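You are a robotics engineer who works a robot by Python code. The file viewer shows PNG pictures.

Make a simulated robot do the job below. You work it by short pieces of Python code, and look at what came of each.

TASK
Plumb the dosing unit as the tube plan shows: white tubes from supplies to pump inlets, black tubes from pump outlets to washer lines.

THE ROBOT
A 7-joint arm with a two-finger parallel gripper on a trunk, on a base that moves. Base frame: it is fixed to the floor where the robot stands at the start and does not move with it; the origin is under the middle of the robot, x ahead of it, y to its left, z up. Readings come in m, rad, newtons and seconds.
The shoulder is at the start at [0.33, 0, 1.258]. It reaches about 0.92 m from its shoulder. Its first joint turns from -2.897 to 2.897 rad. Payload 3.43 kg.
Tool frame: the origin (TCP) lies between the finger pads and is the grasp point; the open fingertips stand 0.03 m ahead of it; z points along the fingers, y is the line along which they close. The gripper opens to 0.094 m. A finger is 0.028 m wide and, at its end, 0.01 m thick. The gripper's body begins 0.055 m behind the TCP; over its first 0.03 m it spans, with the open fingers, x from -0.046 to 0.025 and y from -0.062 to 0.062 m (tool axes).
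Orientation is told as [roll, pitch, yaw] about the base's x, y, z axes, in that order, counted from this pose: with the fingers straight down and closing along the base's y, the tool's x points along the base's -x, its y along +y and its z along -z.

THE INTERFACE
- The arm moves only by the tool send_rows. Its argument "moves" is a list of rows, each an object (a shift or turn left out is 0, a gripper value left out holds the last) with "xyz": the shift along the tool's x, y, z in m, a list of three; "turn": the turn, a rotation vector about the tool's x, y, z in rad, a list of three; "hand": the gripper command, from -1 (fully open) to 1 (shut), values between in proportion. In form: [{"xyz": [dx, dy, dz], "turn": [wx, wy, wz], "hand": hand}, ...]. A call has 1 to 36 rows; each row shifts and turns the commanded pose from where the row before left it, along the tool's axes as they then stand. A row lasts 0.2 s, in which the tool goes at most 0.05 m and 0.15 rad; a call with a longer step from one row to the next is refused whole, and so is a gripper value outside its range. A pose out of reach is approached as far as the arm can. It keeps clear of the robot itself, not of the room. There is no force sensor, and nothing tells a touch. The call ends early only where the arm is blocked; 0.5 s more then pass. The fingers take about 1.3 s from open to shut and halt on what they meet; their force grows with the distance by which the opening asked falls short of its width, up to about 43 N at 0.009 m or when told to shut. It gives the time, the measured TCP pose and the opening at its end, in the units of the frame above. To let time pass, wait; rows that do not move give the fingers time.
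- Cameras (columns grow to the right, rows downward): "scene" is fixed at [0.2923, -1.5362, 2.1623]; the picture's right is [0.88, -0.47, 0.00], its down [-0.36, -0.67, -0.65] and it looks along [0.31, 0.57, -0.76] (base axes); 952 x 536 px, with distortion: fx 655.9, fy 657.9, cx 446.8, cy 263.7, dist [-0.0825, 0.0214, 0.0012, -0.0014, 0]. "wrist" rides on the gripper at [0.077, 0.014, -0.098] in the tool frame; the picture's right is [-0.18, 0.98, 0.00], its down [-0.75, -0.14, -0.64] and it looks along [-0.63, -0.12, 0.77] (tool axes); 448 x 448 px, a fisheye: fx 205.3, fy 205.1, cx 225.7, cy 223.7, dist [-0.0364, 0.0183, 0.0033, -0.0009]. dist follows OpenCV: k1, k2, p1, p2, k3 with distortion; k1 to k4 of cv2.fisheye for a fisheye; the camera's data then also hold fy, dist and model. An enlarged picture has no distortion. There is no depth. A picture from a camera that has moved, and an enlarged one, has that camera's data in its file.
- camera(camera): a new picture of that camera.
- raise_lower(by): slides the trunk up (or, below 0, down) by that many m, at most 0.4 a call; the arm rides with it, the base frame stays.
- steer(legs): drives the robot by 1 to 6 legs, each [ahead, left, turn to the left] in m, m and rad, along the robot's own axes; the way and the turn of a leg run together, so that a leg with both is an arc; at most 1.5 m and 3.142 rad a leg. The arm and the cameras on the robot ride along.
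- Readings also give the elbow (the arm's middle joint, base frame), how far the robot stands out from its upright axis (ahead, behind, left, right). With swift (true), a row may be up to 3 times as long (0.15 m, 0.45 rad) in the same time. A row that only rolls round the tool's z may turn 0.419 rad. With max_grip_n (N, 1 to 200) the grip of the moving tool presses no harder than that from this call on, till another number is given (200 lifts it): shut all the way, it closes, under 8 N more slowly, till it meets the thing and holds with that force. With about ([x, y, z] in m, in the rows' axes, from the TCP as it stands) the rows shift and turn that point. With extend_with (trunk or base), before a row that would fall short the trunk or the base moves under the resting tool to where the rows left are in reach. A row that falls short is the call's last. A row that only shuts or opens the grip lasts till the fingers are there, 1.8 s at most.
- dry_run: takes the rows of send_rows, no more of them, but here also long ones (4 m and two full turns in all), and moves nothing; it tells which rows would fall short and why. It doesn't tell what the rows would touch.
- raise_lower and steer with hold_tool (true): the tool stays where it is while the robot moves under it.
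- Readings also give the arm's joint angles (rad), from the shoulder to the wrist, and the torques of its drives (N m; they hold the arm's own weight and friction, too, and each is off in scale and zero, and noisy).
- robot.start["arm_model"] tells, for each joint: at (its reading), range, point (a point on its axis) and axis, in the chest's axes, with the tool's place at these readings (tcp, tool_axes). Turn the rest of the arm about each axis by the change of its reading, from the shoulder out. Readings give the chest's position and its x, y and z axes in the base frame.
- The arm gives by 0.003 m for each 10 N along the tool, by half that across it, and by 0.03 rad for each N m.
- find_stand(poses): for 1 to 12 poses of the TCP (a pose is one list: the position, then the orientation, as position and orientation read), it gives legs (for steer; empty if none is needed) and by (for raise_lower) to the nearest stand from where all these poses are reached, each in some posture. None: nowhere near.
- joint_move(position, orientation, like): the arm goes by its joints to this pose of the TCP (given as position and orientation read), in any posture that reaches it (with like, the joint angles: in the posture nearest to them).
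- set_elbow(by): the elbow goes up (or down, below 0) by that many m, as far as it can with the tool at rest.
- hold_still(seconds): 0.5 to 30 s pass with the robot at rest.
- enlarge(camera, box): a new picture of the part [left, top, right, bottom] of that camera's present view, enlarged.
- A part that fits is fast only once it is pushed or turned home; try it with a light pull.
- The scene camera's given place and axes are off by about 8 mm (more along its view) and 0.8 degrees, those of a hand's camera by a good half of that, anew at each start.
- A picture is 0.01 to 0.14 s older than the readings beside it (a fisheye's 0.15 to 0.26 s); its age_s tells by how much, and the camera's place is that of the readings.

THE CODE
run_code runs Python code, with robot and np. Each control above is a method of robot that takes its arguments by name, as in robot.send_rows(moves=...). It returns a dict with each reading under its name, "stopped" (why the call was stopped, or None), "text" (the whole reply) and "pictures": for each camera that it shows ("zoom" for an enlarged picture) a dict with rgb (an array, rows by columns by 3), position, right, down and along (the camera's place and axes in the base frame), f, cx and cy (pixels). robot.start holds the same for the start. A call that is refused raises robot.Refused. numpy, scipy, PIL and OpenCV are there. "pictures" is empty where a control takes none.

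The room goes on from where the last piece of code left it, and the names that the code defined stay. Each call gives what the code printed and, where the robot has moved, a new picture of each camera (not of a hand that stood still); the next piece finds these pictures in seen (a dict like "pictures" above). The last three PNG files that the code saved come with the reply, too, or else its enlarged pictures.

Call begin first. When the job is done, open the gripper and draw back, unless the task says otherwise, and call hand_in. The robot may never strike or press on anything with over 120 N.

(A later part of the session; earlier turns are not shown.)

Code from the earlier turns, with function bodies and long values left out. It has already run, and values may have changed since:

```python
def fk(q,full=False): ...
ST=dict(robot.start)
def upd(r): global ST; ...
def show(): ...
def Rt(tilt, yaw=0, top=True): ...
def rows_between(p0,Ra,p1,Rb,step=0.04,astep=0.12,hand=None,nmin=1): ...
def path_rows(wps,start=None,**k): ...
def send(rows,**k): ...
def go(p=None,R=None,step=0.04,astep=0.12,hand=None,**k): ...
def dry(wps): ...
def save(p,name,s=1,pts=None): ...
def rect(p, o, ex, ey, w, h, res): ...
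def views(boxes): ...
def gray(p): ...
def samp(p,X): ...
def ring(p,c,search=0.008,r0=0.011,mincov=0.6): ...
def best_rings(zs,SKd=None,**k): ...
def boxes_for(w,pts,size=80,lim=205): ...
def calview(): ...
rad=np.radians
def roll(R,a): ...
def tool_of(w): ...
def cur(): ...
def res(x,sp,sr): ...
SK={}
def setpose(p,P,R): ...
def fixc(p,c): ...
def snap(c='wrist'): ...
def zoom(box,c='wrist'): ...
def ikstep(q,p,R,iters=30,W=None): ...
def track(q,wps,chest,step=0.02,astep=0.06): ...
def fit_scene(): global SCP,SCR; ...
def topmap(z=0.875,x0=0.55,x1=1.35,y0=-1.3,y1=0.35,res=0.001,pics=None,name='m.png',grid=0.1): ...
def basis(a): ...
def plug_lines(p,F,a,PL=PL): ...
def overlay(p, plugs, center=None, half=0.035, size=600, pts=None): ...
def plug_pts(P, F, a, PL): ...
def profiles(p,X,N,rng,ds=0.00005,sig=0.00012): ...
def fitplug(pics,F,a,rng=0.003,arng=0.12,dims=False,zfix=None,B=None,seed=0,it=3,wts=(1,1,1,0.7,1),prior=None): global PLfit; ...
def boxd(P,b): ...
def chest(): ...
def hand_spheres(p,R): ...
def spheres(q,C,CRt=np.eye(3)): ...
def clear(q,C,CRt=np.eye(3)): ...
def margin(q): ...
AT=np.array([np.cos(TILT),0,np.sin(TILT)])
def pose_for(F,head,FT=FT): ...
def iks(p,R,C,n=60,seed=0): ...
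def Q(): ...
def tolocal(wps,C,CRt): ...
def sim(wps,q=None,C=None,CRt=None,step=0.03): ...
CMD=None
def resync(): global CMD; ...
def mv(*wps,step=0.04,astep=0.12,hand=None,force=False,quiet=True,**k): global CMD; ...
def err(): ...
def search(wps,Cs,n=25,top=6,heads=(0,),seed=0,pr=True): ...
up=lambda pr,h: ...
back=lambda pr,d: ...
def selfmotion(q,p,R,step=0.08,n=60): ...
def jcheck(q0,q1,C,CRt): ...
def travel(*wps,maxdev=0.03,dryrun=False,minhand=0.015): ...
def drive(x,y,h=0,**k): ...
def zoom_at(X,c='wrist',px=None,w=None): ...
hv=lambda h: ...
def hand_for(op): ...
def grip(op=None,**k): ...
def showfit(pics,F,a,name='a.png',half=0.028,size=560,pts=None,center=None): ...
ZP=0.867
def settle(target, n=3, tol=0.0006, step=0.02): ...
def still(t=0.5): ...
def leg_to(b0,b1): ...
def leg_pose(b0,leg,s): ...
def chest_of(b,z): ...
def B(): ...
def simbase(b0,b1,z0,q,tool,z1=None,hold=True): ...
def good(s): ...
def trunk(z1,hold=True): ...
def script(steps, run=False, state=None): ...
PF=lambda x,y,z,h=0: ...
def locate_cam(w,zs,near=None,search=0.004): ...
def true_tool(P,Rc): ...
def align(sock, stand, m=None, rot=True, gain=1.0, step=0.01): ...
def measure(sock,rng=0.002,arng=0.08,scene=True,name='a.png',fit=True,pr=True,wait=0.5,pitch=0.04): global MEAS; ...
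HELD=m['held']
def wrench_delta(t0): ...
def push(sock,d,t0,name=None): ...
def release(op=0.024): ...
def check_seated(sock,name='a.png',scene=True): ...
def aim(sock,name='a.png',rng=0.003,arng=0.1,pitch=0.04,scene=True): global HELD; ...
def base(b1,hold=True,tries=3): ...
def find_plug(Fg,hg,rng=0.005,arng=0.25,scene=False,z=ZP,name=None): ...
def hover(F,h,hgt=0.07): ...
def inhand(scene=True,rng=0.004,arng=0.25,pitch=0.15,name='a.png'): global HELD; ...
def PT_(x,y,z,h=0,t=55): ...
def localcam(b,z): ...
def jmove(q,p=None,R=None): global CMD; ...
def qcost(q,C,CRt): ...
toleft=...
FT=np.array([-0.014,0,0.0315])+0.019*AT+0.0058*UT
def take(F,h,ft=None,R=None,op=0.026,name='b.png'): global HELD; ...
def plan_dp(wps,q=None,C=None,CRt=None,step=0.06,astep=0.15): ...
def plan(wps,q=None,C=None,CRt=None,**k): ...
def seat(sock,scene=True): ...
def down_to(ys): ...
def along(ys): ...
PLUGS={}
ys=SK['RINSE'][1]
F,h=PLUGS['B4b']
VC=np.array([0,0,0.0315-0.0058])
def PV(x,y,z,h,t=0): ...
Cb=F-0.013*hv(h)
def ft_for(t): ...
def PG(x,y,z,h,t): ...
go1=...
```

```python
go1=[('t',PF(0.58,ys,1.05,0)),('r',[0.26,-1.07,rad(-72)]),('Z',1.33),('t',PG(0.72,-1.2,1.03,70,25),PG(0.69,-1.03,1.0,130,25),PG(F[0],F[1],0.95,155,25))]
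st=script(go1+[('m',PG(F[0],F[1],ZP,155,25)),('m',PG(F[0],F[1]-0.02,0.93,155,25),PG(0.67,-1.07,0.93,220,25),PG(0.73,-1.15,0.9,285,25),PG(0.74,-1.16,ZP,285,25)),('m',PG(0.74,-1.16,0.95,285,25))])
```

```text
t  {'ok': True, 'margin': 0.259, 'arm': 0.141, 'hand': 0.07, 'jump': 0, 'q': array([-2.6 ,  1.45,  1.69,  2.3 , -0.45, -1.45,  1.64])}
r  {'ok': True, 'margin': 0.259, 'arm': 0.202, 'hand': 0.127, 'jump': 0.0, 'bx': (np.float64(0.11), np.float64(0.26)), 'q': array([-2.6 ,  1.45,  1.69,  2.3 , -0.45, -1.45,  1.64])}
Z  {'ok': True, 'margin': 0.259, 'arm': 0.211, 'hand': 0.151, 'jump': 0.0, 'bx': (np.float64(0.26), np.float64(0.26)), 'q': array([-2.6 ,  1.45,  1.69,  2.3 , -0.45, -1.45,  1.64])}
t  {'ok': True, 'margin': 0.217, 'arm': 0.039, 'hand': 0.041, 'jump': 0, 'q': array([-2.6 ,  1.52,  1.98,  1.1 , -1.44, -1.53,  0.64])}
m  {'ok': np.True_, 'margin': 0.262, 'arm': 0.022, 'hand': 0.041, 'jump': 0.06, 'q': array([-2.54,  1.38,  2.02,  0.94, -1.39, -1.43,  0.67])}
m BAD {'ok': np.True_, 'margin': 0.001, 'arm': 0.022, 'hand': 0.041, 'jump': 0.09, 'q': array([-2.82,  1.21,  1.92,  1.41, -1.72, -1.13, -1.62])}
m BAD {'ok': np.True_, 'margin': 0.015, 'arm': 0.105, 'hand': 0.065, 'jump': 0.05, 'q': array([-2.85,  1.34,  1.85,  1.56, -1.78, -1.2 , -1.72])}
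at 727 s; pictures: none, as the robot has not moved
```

```python
import io,contextlib
for b in ([0.24,-0.92,rad(-80)],[0.2,-0.8,rad(-90)],[0.27,-0.95,rad(-65)]):
  for t in (25,35,45):
    C,CRt=chest_of(b,1.33);q0=np.array([-2.5,1.37,2.0,1.11,-1.41,-1.51,0.35]);pl=tolocal([PG(F[0],F[1],ZP,155,t)],C,CRt)[0]
    q,e=ikstep(q0,*pl,60);sm=selfmotion(q,*pl,0.1,30);cl=np.array([clear(a,C,CRt)[0] for a in sm]);cl[margin(sm)<0.2]=-1;i=cl.argmax()
    print(np.round(b,2),t,round(e,4),round(cl[i],3),np.round(sm[i],2))
```

```text
[ 0.24 -0.92 -1.4 ] 25 0.0 0.02 [-2.45  1.46  2.18  1.11 -1.59 -1.39  0.34]
[ 0.24 -0.92 -1.4 ] 35 0.0 0.036 [-2.43  1.21  1.73  0.96 -1.1  -1.8   0.43]
[ 0.24 -0.92 -1.4 ] 45 0.0 0.037 [-2.22  1.31  2.09  0.72 -1.42 -1.74  0.45]
[ 0.2  -0.8  -1.57] 25 0.0 0.02 [-2.31  1.34  1.99  0.83 -1.55 -1.53  0.28]
[ 0.2  -0.8  -1.57] 35 0.0 0.036 [-2.17  1.2   1.62  0.56 -1.16 -1.79  0.42]
[ 0.2  -0.8  -1.57] 45 0.0 0.037 [-1.68  1.24 -1.9   0.35  2.36 -1.68  0.81]
[ 0.27 -0.95 -1.13] 25 0.0 0.02 [-2.65  1.15  1.78  1.53 -1.01 -1.78  0.34]
[ 0.27 -0.95 -1.13] 35 0.0 0.034 [-2.3   1.53  2.32  1.39 -1.54 -1.42  0.18]
[ 0.27 -0.95 -1.13] 45 0.0 0.028 [-2.31  1.33  2.09  1.26 -1.29 -1.78  0.22]
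at 727 s; pictures: none, as the robot has not moved
```

```python
go1=[('t',PF(0.58,ys,1.05,0)),('r',[0.24,-0.92,rad(-80)]),('Z',1.33),('t',PG(0.72,-1.18,1.03,60,30),PG(0.68,-1.05,1.0,130,35),PG(F[0],F[1],0.94,155,35))]
turn=[('m',PG(F[0],F[1]-0.03,0.93,165,30),PG(0.67,-1.08,0.93,220,25),PG(0.74,-1.16,0.9,290,25),PG(0.75,-1.17,ZP,290,25))]
st=script(go1+[('m',PG(F[0],F[1],ZP,155,35))]+turn+[('m',PG(0.75,-1.17,0.95,290,25))])
grip(0.04);script(go1,True);show();F,h,_=find_plug(F,h,0.006,0.1,name='a.png')
```

```text
t  {'ok': True, 'margin': 0.259, 'arm': 0.141, 'hand': 0.07, 'jump': 0, 'q': array([-2.6 ,  1.45,  1.69,  2.3 , -0.45, -1.45,  1.64])}
r  {'ok': True, 'margin': 0.259, 'arm': 0.193, 'hand': 0.116, 'jump': 0.0, 'bx': (np.float64(0.12), np.float64(0.24)), 'q': array([-2.6 ,  1.45,  1.69,  2.3 , -0.45, -1.45,  1.64])}
Z  {'ok': True, 'margin': 0.259, 'arm': 0.229, 'hand': 0.176, 'jump': 0.0, 'bx': (np.float64(0.24), np.float64(0.24)), 'q': array([-2.6 ,  1.45,  1.69,  2.3 , -0.45, -1.45,  1.64])}
t  {'ok': True, 'margin': 0.278, 'arm': 0.038, 'hand': 0.047, 'jump': 0, 'q': array([-2.41,  1.51,  2.06,  1.1 , -1.53, -1.68,  0.34])}
m  {'ok': np.True_, 'margin': 0.323, 'arm': 0.036, 'hand': 0.047, 'jump': 0.06, 'q': array([-2.35,  1.38,  2.1 ,  0.94, -1.48, -1.6 ,  0.38])}
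m  {'ok': np.True_, 'margin': 0.146, 'arm': 0.036, 'hand': 0.047, 'jump': 0.1, 'q': array([-2.67,  1.19,  1.91,  1.52, -1.58, -0.97, -2.12])}
m  {'ok': np.True_, 'margin': 0.174, 'arm': 0.108, 'hand': 0.065, 'jump': 0.05, 'q': array([-2.69,  1.32,  1.83,  1.66, -1.64, -1.05, -2.22])}
t 741.3 p [0.7032, -0.9436, 0.9671] o [-0.004, 0.613, -0.44] open 0.0396 
 q [-2.438, 1.497, 2.049, 1.127, -1.499, -1.682, 0.349] elbow [0.5226, -0.9536, 1.2899] base [0.2474, -0.9346, -1.378] chest [0.3126, -1.258, 1.3341]
plug [ 0.6776 -0.9356  0.867 ] heading 152.7 pitch -0.023 score 0.71
at 742 s; pictures: scene, wrist, a.png
```

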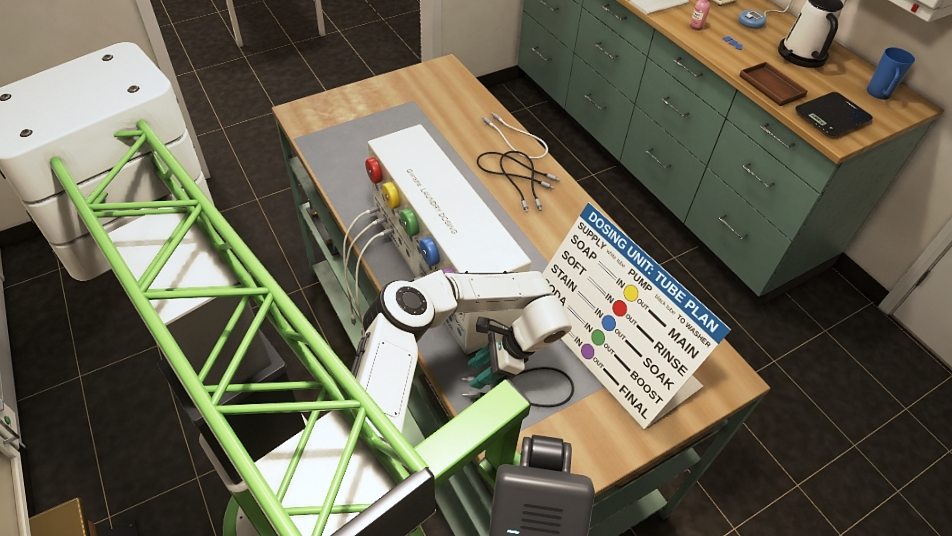

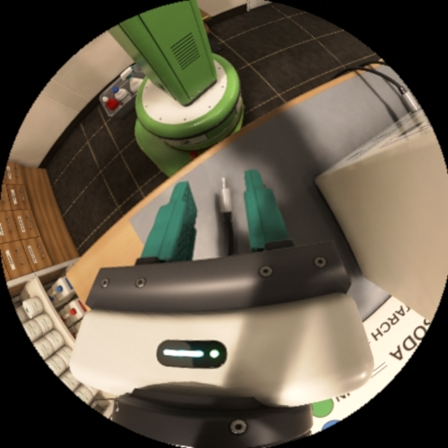

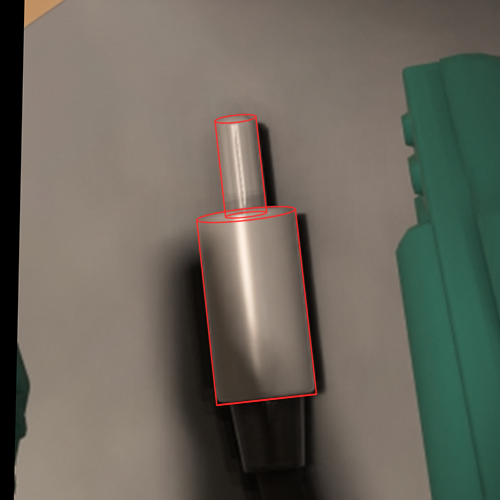

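```python
take(F,h,ft=ft_for(35),R=Rt(rad(35),h),name=None)
mv(PG(F[0],F[1]-0.03,0.92,165,30),PG(0.67,-1.07,0.92,220,25),PG(0.73,-1.14,0.9,290,25),step=0.015,astep=0.08)
gg=PG(0.74,-1.15,ZP,290,25);settle(up(gg,0.01),n=1);mv((CMD[0]-[0,0,0.0095],None),step=0.004);still()
grip(0.02);still();grip(0.03);mv((CMD[0]+[0,0,0.08],None),step=0.01);grip(0.09);still();show()
w=snap();topmap(z=ZP,x0=0.6,x1=1.0,y0=-1.28,y1=-0.83,res=0.0006,pics=[w],grid=0.05)
```

```text
height, force: [(-0.8, -1.9)] grasp error mm [-2.1 -1.3 -1. ] opening 0.0122
opening lifted 0.0122
t 767.0 p [0.7356, -1.1288, 0.9761] o [0.002, 0.43, 1.913] open 0.0903 
 q [-2.775, 1.279, 1.813, 1.669, -1.62, -1.115, -2.133] elbow [0.4107, -0.9189, 1.2164] base [0.2474, -0.9346, -1.378] chest [0.3112, -1.2591, 1.3346]
at 767 s; pictures: scene, wrist, m.png
```

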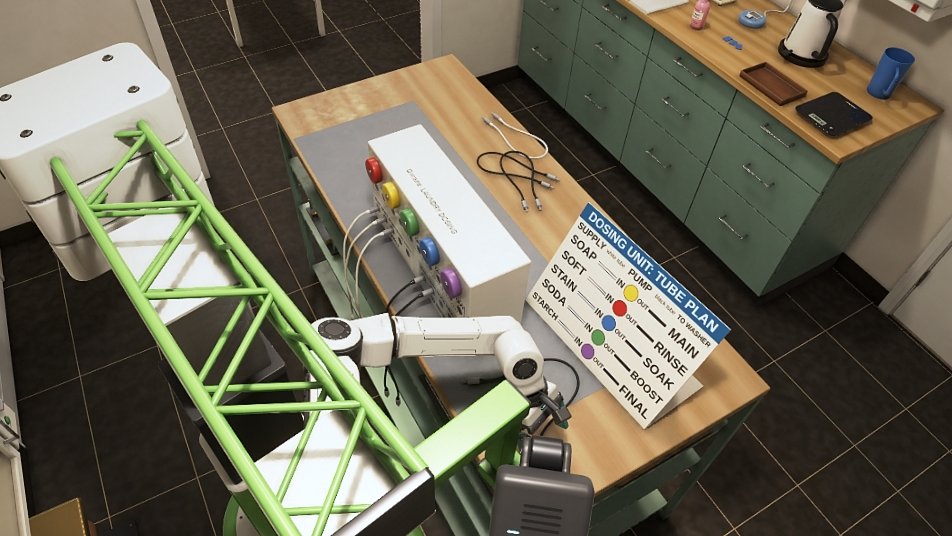

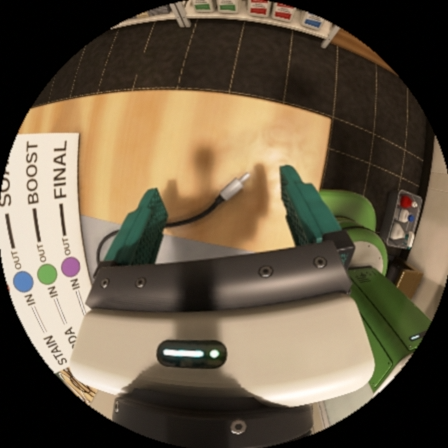

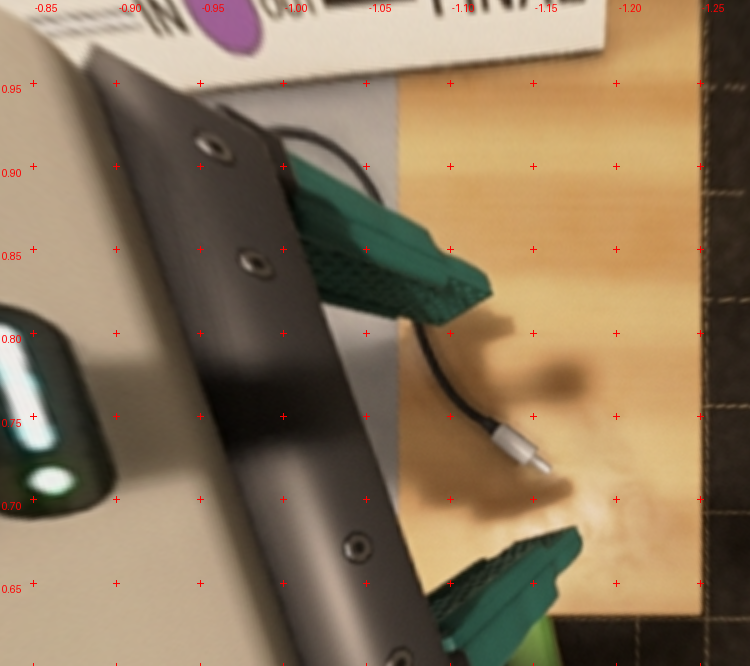

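```python
F,h,_=find_plug([0.724,-1.149],rad(-128),0.005,0.2);hd=np.degrees(h)+360
grip(0.04);script([('m',PG(F[0],F[1],0.94,hd,25))],True);F,h,_=find_plug(F,h,0.004,0.1,name='a.png');hd=np.degrees(h)+360
turn=[('m',PG(F[0],F[1],0.98,hd-30,25),PG(0.71,-1.13,1.05,140,25),PG(0.72,-1.15,1.05,60,30),PG(0.82,-1.11,0.92,30,30),PG(0.84,-1.1,ZP,30,30)),('m',PG(0.84,-1.1,ZP,30,55))]
st=script([('m',PG(F[0],F[1],ZP,hd,25))]+turn)
```

```text
plug [ 0.7249 -1.1487  0.867 ] heading -127.2 pitch 0.034 score 0.71
plug [ 0.7243 -1.1492  0.867 ] heading -127.9 pitch 0.036 score 0.54
m  {'ok': np.True_, 'margin': 0.326, 'arm': 0.087, 'hand': 0.065, 'jump': 0.05, 'q': array([-2.49,  1.2 ,  1.87,  1.25, -1.7 , -1.39, -1.04])}
m  {'ok': np.True_, 'margin': 0.243, 'arm': 0.052, 'hand': 0.059, 'jump': 0.09, 'q': array([-2.3 ,  1.51,  2.17,  1.62, -0.82, -0.92,  1.49])}
m  {'ok': np.True_, 'margin': 0.338, 'arm': 0.078, 'hand': 0.023, 'jump': 0.13, 'q': array([-2.31,  1.38,  2.23,  1.83, -0.14, -1.29,  1.08])}
at 772 s; pictures: scene, wrist, a.png
```

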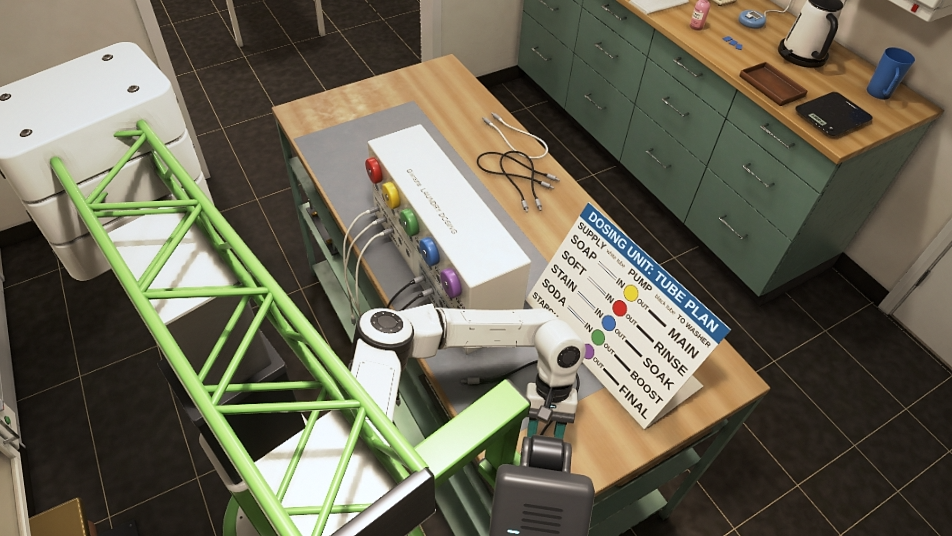

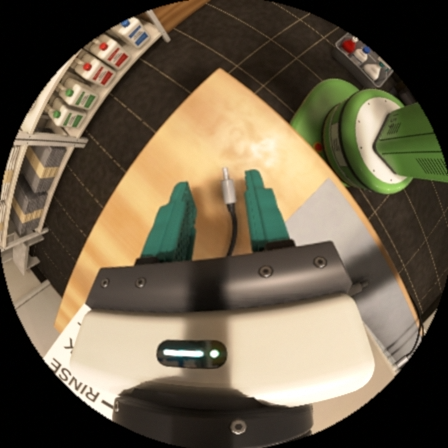

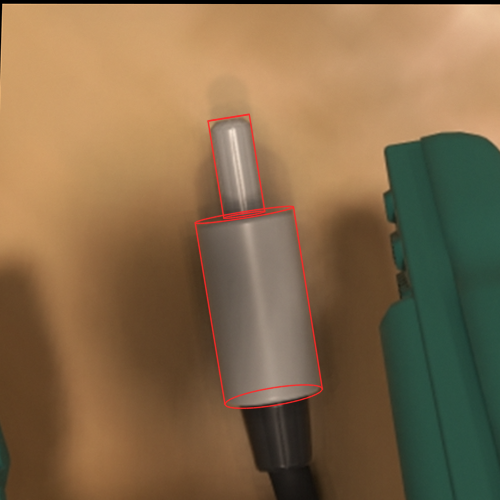

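```python
take(F,h,ft=ft_for(25),R=Rt(rad(25),h),name=None)
mv(PG(F[0],F[1],0.98,hd-30,25),PG(0.71,-1.13,1.05,140,25),PG(0.72,-1.15,1.05,60,25),PG(0.82,-1.12,0.92,30,25),step=0.015,astep=0.08)
gg=PG(0.84,-1.11,ZP,30,25);settle(up(gg,0.01),n=1);mv((CMD[0]-[0,0,0.0095],None),step=0.004);still();print(cur()[0]-gg[0])
zz=zoom_at([0.84,-1.11,ZP]);save(overlay(zz,[(np.array([0.84,-1.11,ZP]),hv(rad(30)))],half=0.03,size=500)[0],'a.png')
```

```text
height, force: [(-0.2, -0.5), (-1.3, 0.2)] grasp error mm [-0.2 -0.1 -0.9] opening 0.0124
opening lifted 0.0124
[-0.0016  0.0006  0.0019]
at 796 s; pictures: scene, wrist, a.png
```

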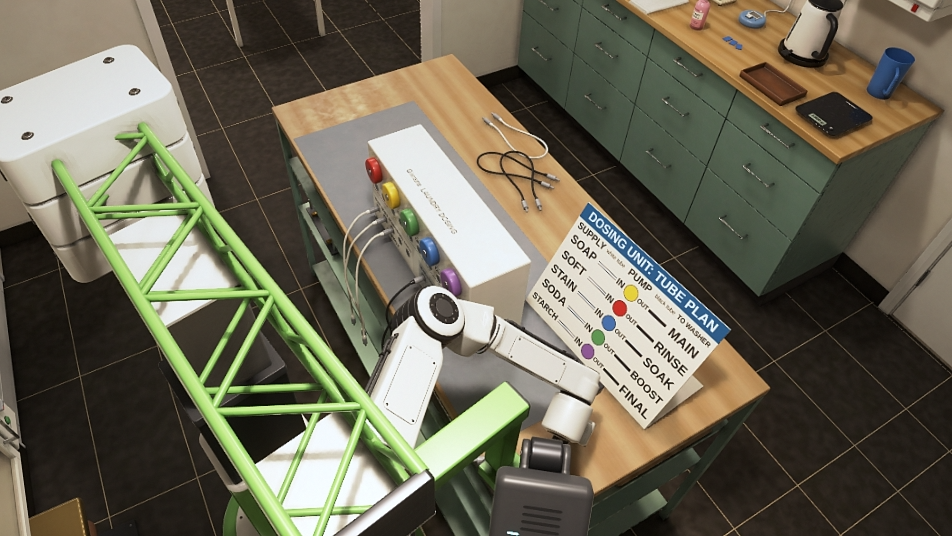

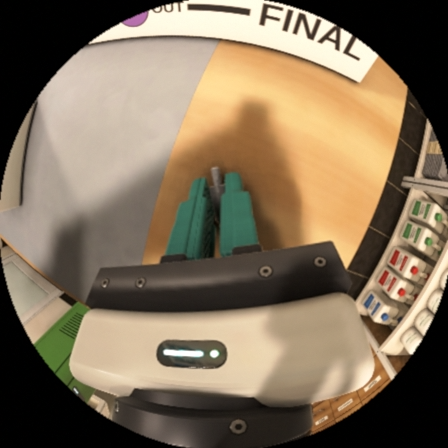

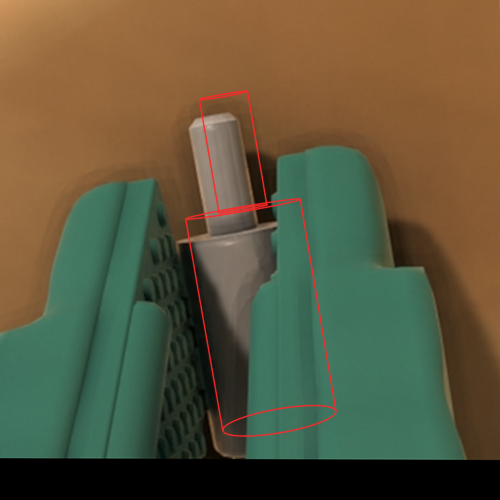

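```python
def repitch(x,y,hd,t0):
    d=CMD[0]-PG(x,y,ZP,hd,t0)[0]-(cur()[0]-PG(x,y,ZP,hd,t0)[0]);dR=np.eye(3)
    P=lambda t,dz=0:(PG(x,y,ZP+dz,hd,t)[0]+d,PG(x,y,ZP,hd,t)[1])
    mv(P(t0));print(grip(0.018));still()
    mv(*[P(t,0.001) for t in np.linspace(t0,55,7)[1:]],astep=0.05);still()
    print('off',np.round((cur()[0]-PG(x,y,ZP,hd,55)[0])*1e3,1))
repitch(0.84,-1.11,30,25)
F,h,pics=find_plug([0.839,-1.11],rad(30),0.005,0.2,name='a.png');p,R=cur();print('in tool',R.T@(F-p),FT)
```

```text
0.0175
off [0.9 0.1 2. ]
plug [ 0.8402 -1.1096  0.867 ] heading 30.2 pitch 0.000 score 0.54
in tool [ 0.0001 -0.0006  0.0445] [0.0016 0.     0.0437]
at 802 s; pictures: scene, wrist, a.png
```

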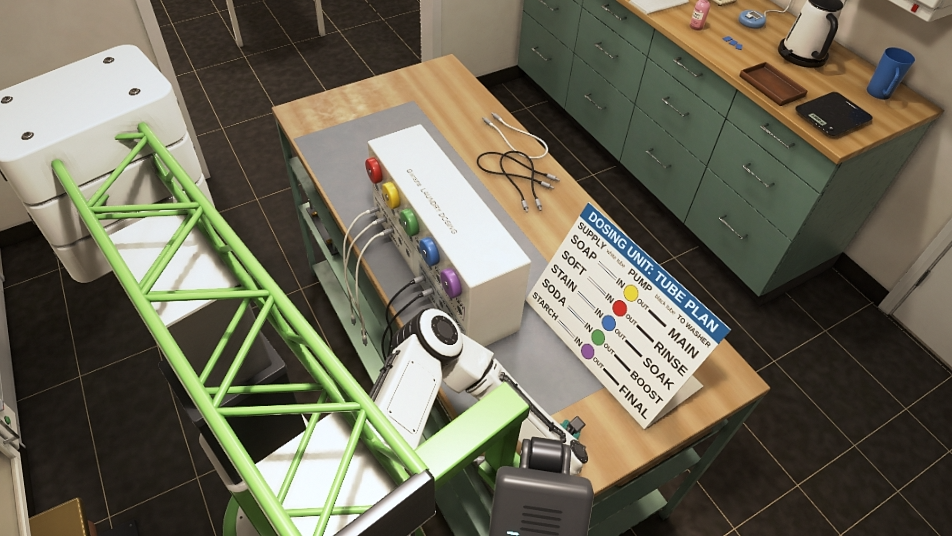

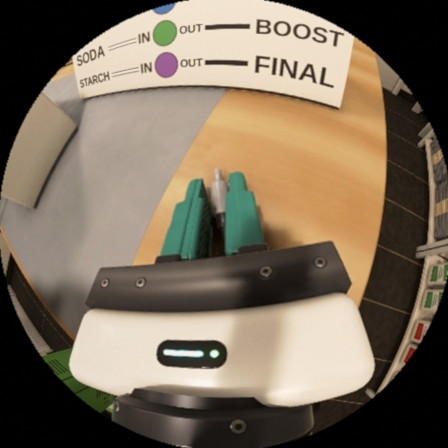

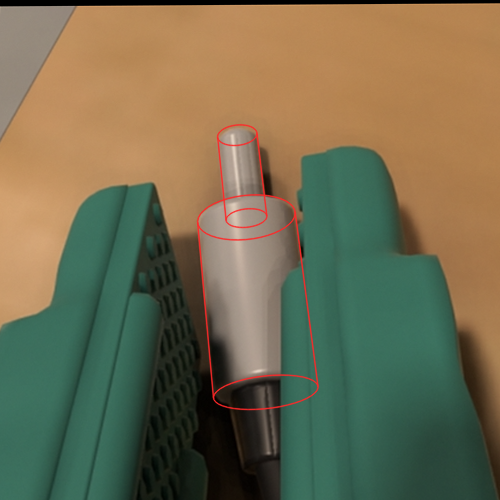

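```python
def finish_take(F,h):
    global HELD
    g=pose_for(F,h,FT);t0=np.array(ST['joint torques']);log=[]
    for i in range(5):
        mv((CMD[0]-[0,0,0.002 if i==0 else 0.0012],None));still();e=cur()[0]-g[0];f=wrench_delta(t0);log.append((float(round(e[2]*1e3,1)),float(round(f[2],1))))
        if e[2]<-0.0005 or f[2]>7: break
    o=grip();still();print(log,np.round((cur()[0]-g[0])*1e3,1),'opening',o);HELD=[FT+0.0005*AT,AT.copy()]
    if not 0.0105<o<0.0135: raise RuntimeError('bad grasp')
    mv((CMD[0]+[0,0,0.04],None),step=0.01);print('opening lifted',ST['opening'])
finish_take(F,h)
steps=[('Z',1.40),('m',PT_(0.84,-1.1,1.12,15,60)),('b',[0.13,-0.75,rad(-99)]),('t',PT_(0.80,-1.13,1.35,5,75))]
script(steps,True);still(2)
```

```text
[(-0.3, -0.5), (-1.8, 2.1)] [ 0.5  0.5 -1.8] opening 0.0125
opening lifted 0.0125
posture differs [-2.417  1.531  1.34   1.784 -0.38  -1.257  1.92 ] [-2.3812  1.3233  1.1337  1.7988 -0.285  -1.3139  2.1619]
at 820 s; pictures: scene, wrist
```

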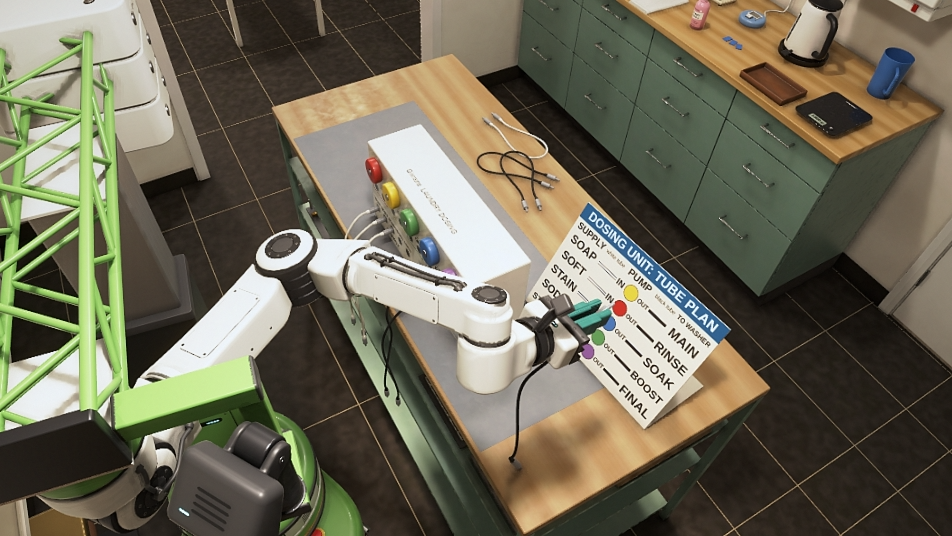

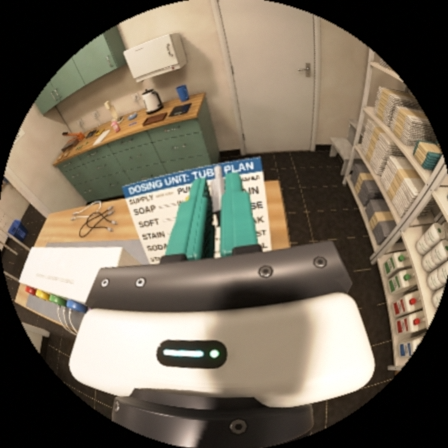

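```python
ys=SK['SOAK'][1]
mv(PT_(0.62,-1.2,1.34,-10,70),step=0.01);still(6)
script([('t',PT_(0.57,-1.2,1.15,-10,62)),('Z',1.3),('t',PF(0.56,-1.17,0.97,0))],True)
script([('r',[0.12,-0.30,rad(-99)]),('t',PF(0.6,ys,0.93,0))],True);still(8);mv(PF(0.69,ys,0.917),step=0.006);aim('SOAK')
```

```text
rings 7 0.11 corr [-0.5  1.8  0.4] | tip-sock [-21.85  -0.12   1.85] axis [ 1.    -0.002 -0.003] sc 0.53 | held [ 3.1  0.2 42.6] [ 0.571 -0.003  0.821]
rings 6 0.2 corr [0.9 2.4 1.3] | tip-sock [-6.93  0.24  0.29] axis [ 1.     0.004 -0.004] sc 0.55 | held [ 2.9  0.1 43. ] [ 0.57  -0.     0.822]
at 865 s; pictures: scene, wrist, a.png
```

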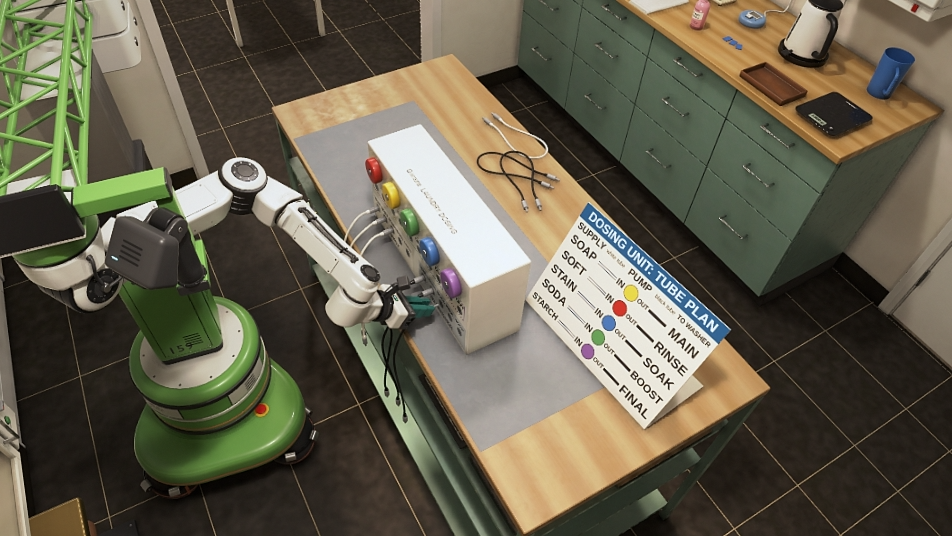

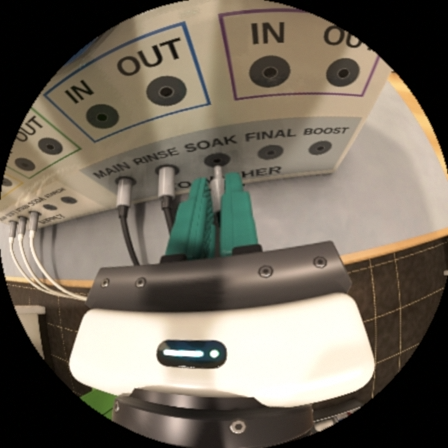

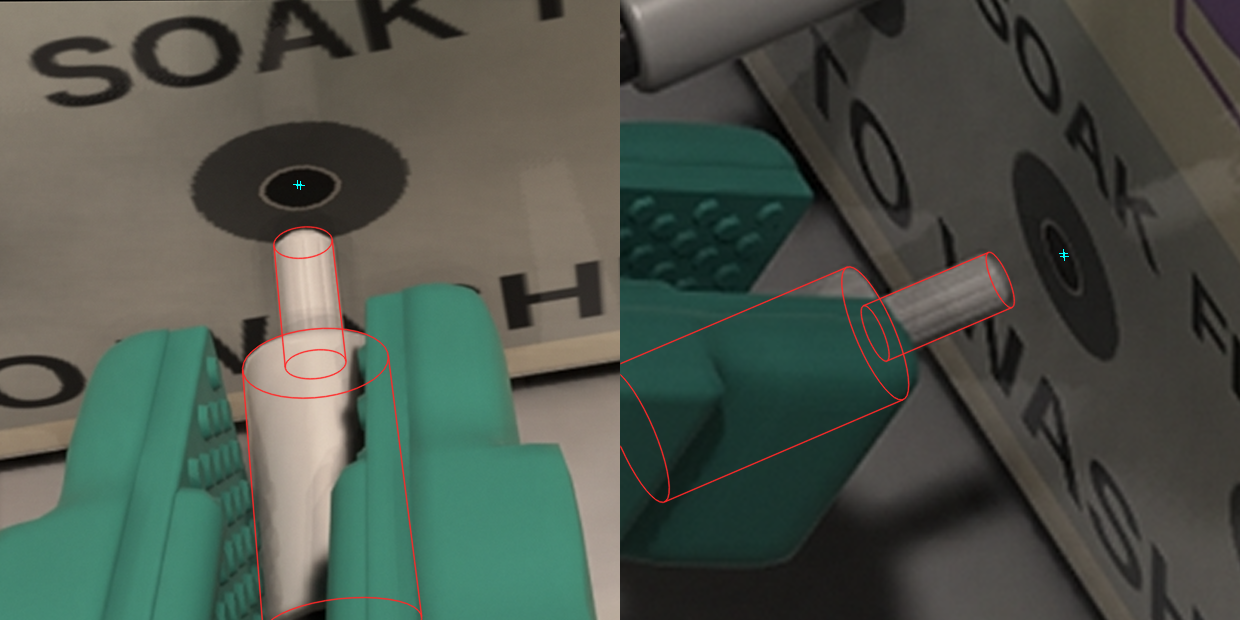

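```python
seat('SOAK')
zq=zoom([455,105,595,220],'scene');zq2=zoom([465,135,575,215],'scene');save(zq2,'a.png')
topmap(z=ZP,x0=1.03,x1=1.35,y0=-0.58,y1=-0.08,res=0.0005,pics=[zq],grid=0.05)
```

```text
aimed [-2.39 -0.21  0.06] [ 1.    -0.004  0.003] 0
0.8/2N 2.1/2N 4.4/6N 7.8/9N 8.5/11N 9.1/14N 9.3/16N 13.2/14N 13.7/14N 13.8/20N 13.7/3N 13.7/-0N
depth 13.8, after pull 13.7 OK side [ 0.  -0.2]
SOAK rings 8 body front - socket, mm [ 0.08  0.1  -0.15] axis [ 1.    -0.002  0.008] 0.68
at 889 s; pictures: scene, wrist, b.png, a.png, m.png
```

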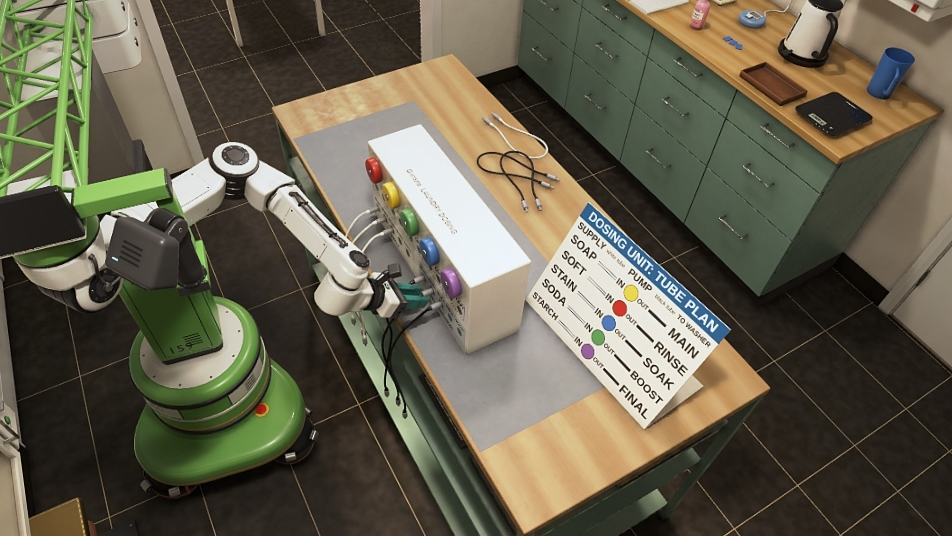

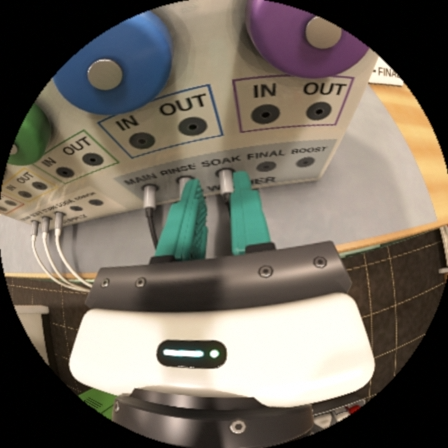

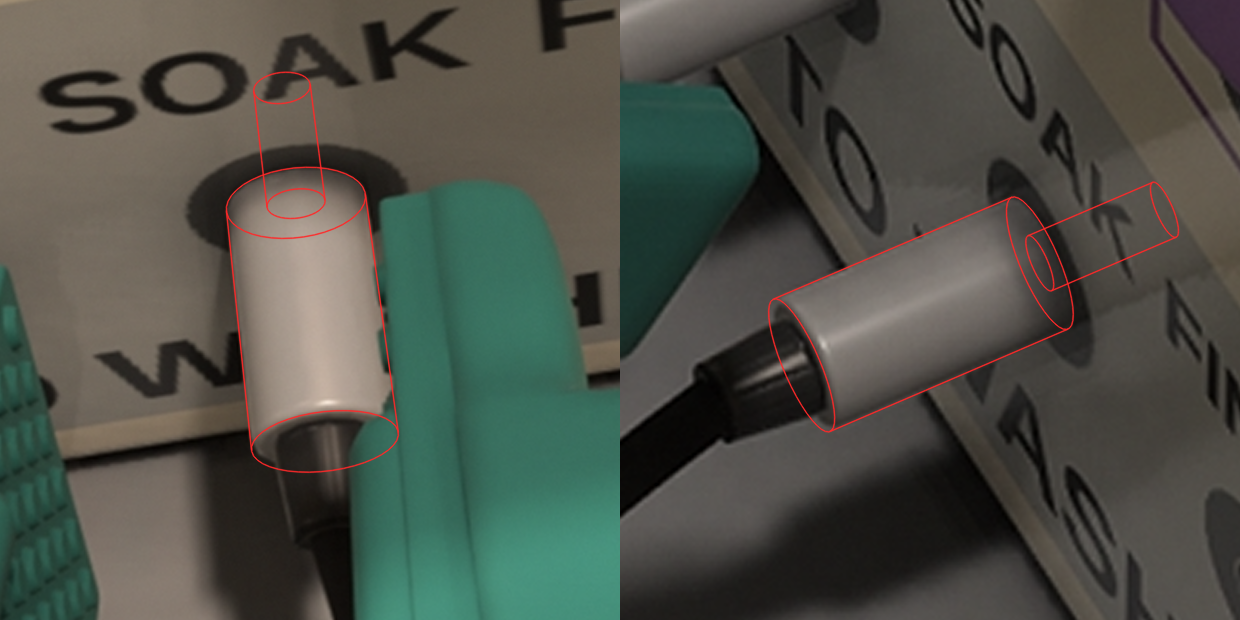

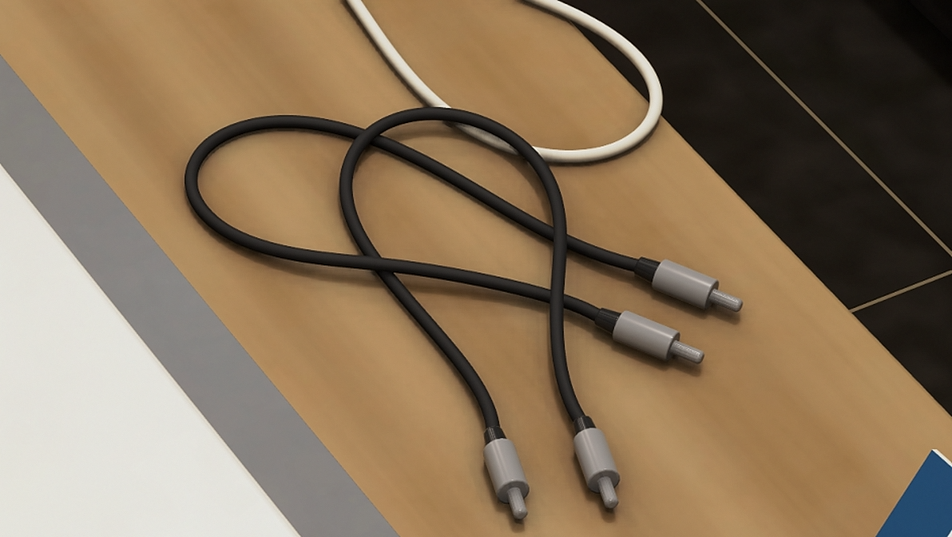

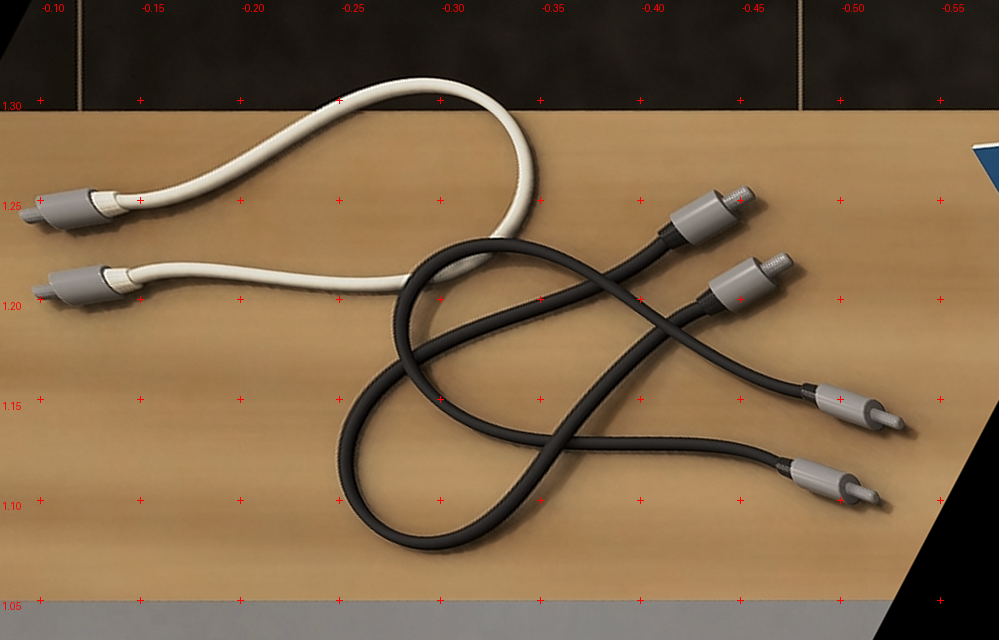

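```python
for n,(x,y,hd) in dict(B3a=(1.143,-0.516,-108),B3b=(1.106,-0.504,-108),B2a=(1.212,-0.462,-57),B2b=(1.248,-0.442,-57),W3a=(1.205,-0.108,95),W3b=(1.244,-0.102,95)).items():
    F,a,s=fitplug([zq],[x,y,ZP],hv(rad(hd)),0.005,0.2,zfix=ZP);PLUGS[n]=(F,np.arctan2(a[1],a[0]));print(n,F,np.degrees(PLUGS[n][1]),round(s,2))
F,h=PLUGS['B3a'];hd=np.degrees(h)
def from_washer(): return [('t',PF(0.58,CMD[0][1],1.03,0)),('r',[0.1,0.05,rad(-95)]),('t',PF(0.64,-0.38,1.05,-10))]+toleft[1:-1]+[('t',PF(0.98,-0.1,1.07,-60))]
steps=from_washer()+[('b',[0.3,0.2,rad(-5)]),('t',PF(1.1,-0.3,1.07,-70)),('b',[0.32,-0.08,0]),('z',1.26),('t',PF(F[0],F[1],0.95,hd))]
st=script(steps+[('m',PF(F[0],F[1],ZP,hd))])
```

```text
B3a [ 1.1426 -0.5174  0.867 ] -108.96371915084106 0.55
B3b [ 1.1057 -0.505   0.867 ] -108.9952407579019 0.52
B2a [ 1.2098 -0.4668  0.867 ] -56.57508781091877 0.44
B2b [ 1.2428 -0.4479  0.867 ] -59.364096269280466 0.45
W3a [ 1.2055 -0.1115  0.867 ] 98.9096391481148 0.42
W3b [ 1.2437 -0.1051  0.867 ] 99.36013110772677 0.47
t  {'ok': True, 'margin': 0.299, 'arm': 0.135, 'hand': 0.065, 'jump': 0, 'q': array([-2.51,  1.41,  1.72,  2.27, -0.4 , -1.51,  1.6 ])}
r  {'ok': True, 'margin': 0.299, 'arm': 0.238, 'hand': 0.172, 'jump': 0.0, 'bx': (np.float64(0.1), np.float64(0.12)), 'q': array([-2.51,  1.41,  1.72,  2.27, -0.4 , -1.51,  1.6 ])}
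t  {'ok': True, 'margin': 0.333, 'arm': 0.191, 'hand': 0.124, 'jump': 0, 'q': array([-2.52,  1.35,  1.6 ,  2.11, -0.5 , -1.22,  1.95])}
b  {'ok': np.True_, 'margin': 0.262, 'arm': 0.191, 'hand': 0.124, 'jump': 0.17, 'bx': (np.float64(0.05), np.float64(0.1)), 'q': array([-1.45,  1.22,  1.48,  2.07, -0.32, -1.75,  1.74])}
t  {'ok': True, 'margin': 0.358, 'arm': 0.185, 'hand': 0.12, 'jump': 0, 'q': array([-1.97,  1.27,  1.58,  2.21, -0.54, -1.16,  2.12])}
b  {'ok': np.True_, 'margin': 0.095, 'arm': 0.205, 'hand': 0.139, 'jump': 0.22, 'bx': (np.float64(0.05), np.float64(0.14)), 'q': array([-0.57,  1.07,  1.4 ,  2.15, -0.18, -1.91,  1.83])}
t  {'ok': True, 'margin': 0.269, 'arm': 0.201, 'hand': 0.131, 'jump': 0, 'q': array([-1.35,  1.18,  1.53,  2.18, -0.62, -1.08,  2.36])}
b  {'ok': np.True_, 'margin': 0.218, 'arm': 0.178, 'hand': 0.184, 'jump': 0.18, 'bx': (np.float64(0.14), np.float64(0.25)), 'q': array([-0.13,  0.99,  1.41,  2.26, -0.24, -1.69,  2.06])}
t  {'ok': True, 'margin': 0.342, 'arm': 0.178, 'hand': 0.184, 'jump': 0, 'q': array([-0.57,  1.32,  1.52,  1.99, -0.74, -0.95,  2.37])}
b  {'ok': np.True_, 'margin': 0.148, 'arm': 0.281, 'hand': 0.226, 'jump': 0.07, 'bx': (np.float64(0.25), np.float64(0.3)), 'q': array([-0.9 ,  1.34,  1.64,  2.42, -0.79, -0.9 ,  2.42])}
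t  {'ok': True, 'margin': 0.276, 'arm': 0.206, 'hand': 0.154, 'jump': 0, 'q': array([-0.29,  1.57,  1.76,  1.61, -1.22, -0.46,  2.73])}
b BAD {'ok': np.True_, 'margin': 0.046, 'arm': 0.206, 'hand': 0.156, 'jump': 0.28, 'bx': (np.float64(0.3), np.float64(0.32)), 'q': array([-0.58,  2.12,  2.31,  1.99, -1.32,  0.26,  2.65])}
z BAD {'ok': np.True_, 'margin': 0.011, 'arm': 0.206, 'hand': 0.156, 'jump': 0.32, 'bx': (np.float64(0.32), np.float64(0.32)), 'q': array([-0.68,  2.15,  2.08,  2.07, -0.85,  0.11,  2.12])}
t BAD {'ok': True, 'margin': 0.024, 'arm': 0.161, 'hand': 0.106, 'jump': 0, 'q': array([ 0.03,  1.7 ,  2.19,  1.14, -0.02,  0.74,  1.65])}
m  {'ok': np.True_, 'margin': 0.379, 'arm': 0.078, 'hand': 0.023, 'jump': 0.07, 'q': array([0.08, 1.51, 2.18, 0.97, 0.04, 0.77, 1.73])}
at 889 s; pictures: none, as the robot has not moved
```

```python
toback=[('t',PF(1.02,0.05,1.16,-50)),('r',[0.32,-0.05,rad(-8)]),('Z',1.27)]
steps=from_washer()[:-1]+toback+[('t',PF(F[0],F[1],1.0,-90),PF(F[0],F[1],0.95,hd))]
with contextlib.redirect_stdout(io.StringIO()): st=script(steps[:-4])
st=script(steps[-4:]+[('m',PF(F[0],F[1],ZP,hd))],state=st)
```

```text
t  {'ok': True, 'margin': 0.227, 'arm': 0.178, 'hand': 0.184, 'jump': 0, 'q': array([-0.89,  1.18,  1.2 ,  2.19, -0.94, -1.25,  2.62])}
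r  {'ok': True, 'margin': 0.378, 'arm': 0.179, 'hand': 0.151, 'jump': 0.0, 'bx': (np.float64(0.25), np.float64(0.32)), 'q': array([-0.89,  1.18,  1.2 ,  2.19, -0.94, -1.25,  2.62])}
Z  {'ok': True, 'margin': 0.378, 'arm': 0.161, 'hand': 0.136, 'jump': 0.0, 'bx': (np.float64(0.32), np.float64(0.32)), 'q': array([-0.89,  1.18,  1.2 ,  2.19, -0.94, -1.25,  2.62])}
t  {'ok': True, 'margin': 0.095, 'arm': 0.15, 'hand': 0.106, 'jump': 0, 'q': array([-0.35,  1.24,  1.51,  1.36,  1.13,  0.93,  1.03])}
m  {'ok': np.True_, 'margin': 0.925, 'arm': 0.078, 'hand': 0.023, 'jump': 0.07, 'q': array([-0.28,  1.12,  1.5 ,  1.18,  1.14,  0.93,  1.21])}
at 889 s; pictures: none, as the robot has not moved
```

```python
grip(0.04);script(steps,True);show();F,h,_=find_plug(F,h,0.006,0.1,name='a.png')
```

```text
t 927.1 p [1.1538, -0.4829, 0.9732] o [0.004, 0.963, 1.236] open 0.0397 
 q [-0.353, 1.26, 1.517, 1.326, 1.075, 0.941, 1.077] elbow [0.9951, -0.0642, 1.1579] base [0.3115, -0.0515, -0.142] chest [0.6399, -0.1021, 1.2681]
plug [ 1.1451 -0.5194  0.867 ] heading -109.0 pitch 0.012 score 0.64
at 928 s; pictures: scene, wrist, a.png
```

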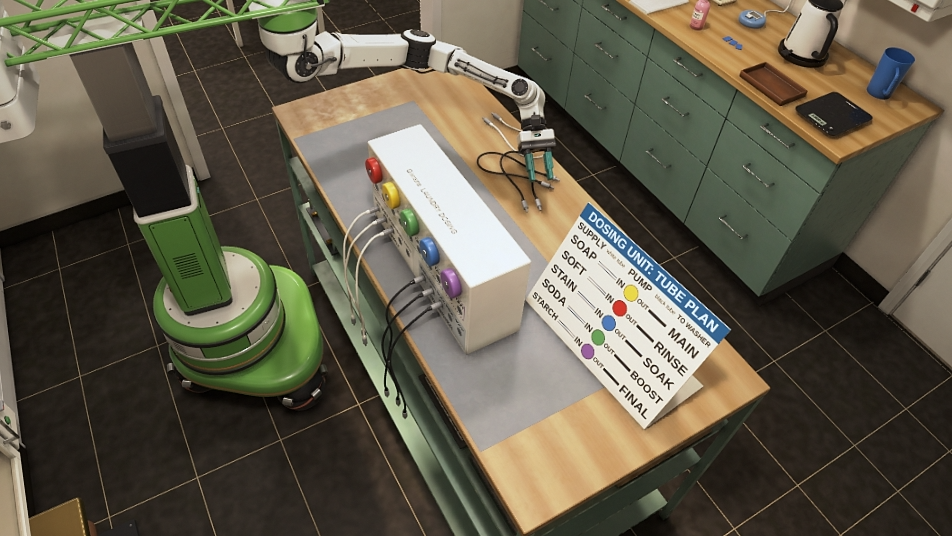

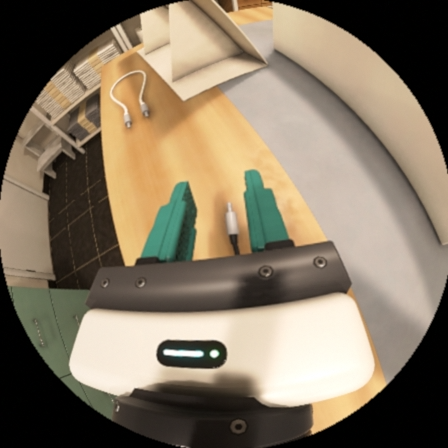

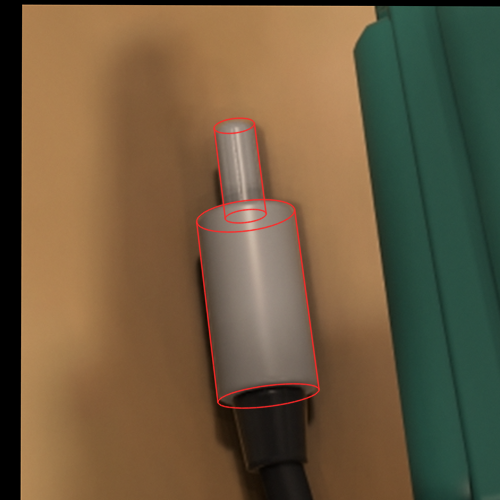

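```python
w=snap();z5=zoom_at([1.22,-0.78,ZP],px=70,w=w)
for n,(x,y) in dict(W5a=(1.197,-0.772),W5b=(1.236,-0.772)).items():
    F5,a,s=fitplug([z5],[x,y,ZP],hv(rad(90)),0.006,0.2,zfix=ZP);PLUGS[n]=(F5,np.arctan2(a[1],a[0]));print(n,F5,np.degrees(PLUGS[n][1]),round(s,2))
take(F,h,name=None)
trunk(1.39,hold=False);still();z1=zoom([440,70,620,230],'scene')
script([('m',PT_(1.12,-0.48,1.15,-105,55))],True);still();z2=zoom([440,70,620,230],'scene')
save(np.hstack([z1['rgb'][:,150:800],z2['rgb'][:,150:800]]),'a.png');show()
```

```text
W5a [ 1.1963 -0.7713  0.867 ] 90.96068471283132 0.61
W5b [ 1.2349 -0.7709  0.867 ] 91.61247510109148 0.58
height, force: [(-1.0, -0.0)] grasp error mm [-0.5 -0.3 -1. ] opening 0.0118
opening lifted 0.0117
t 942.1 p [1.1305, -0.4417, 1.1754] o [0.001, 0.962, 1.308] open 0.0116 
 q [-0.553, 1.382, 1.543, 1.682, 1.126, 0.845, 0.799] elbow [0.9876, 0.0108, 1.3201] base [0.3116, -0.0515, -0.142] chest [0.64, -0.1007, 1.3894]
at 943 s; pictures: scene, wrist, a.png
```

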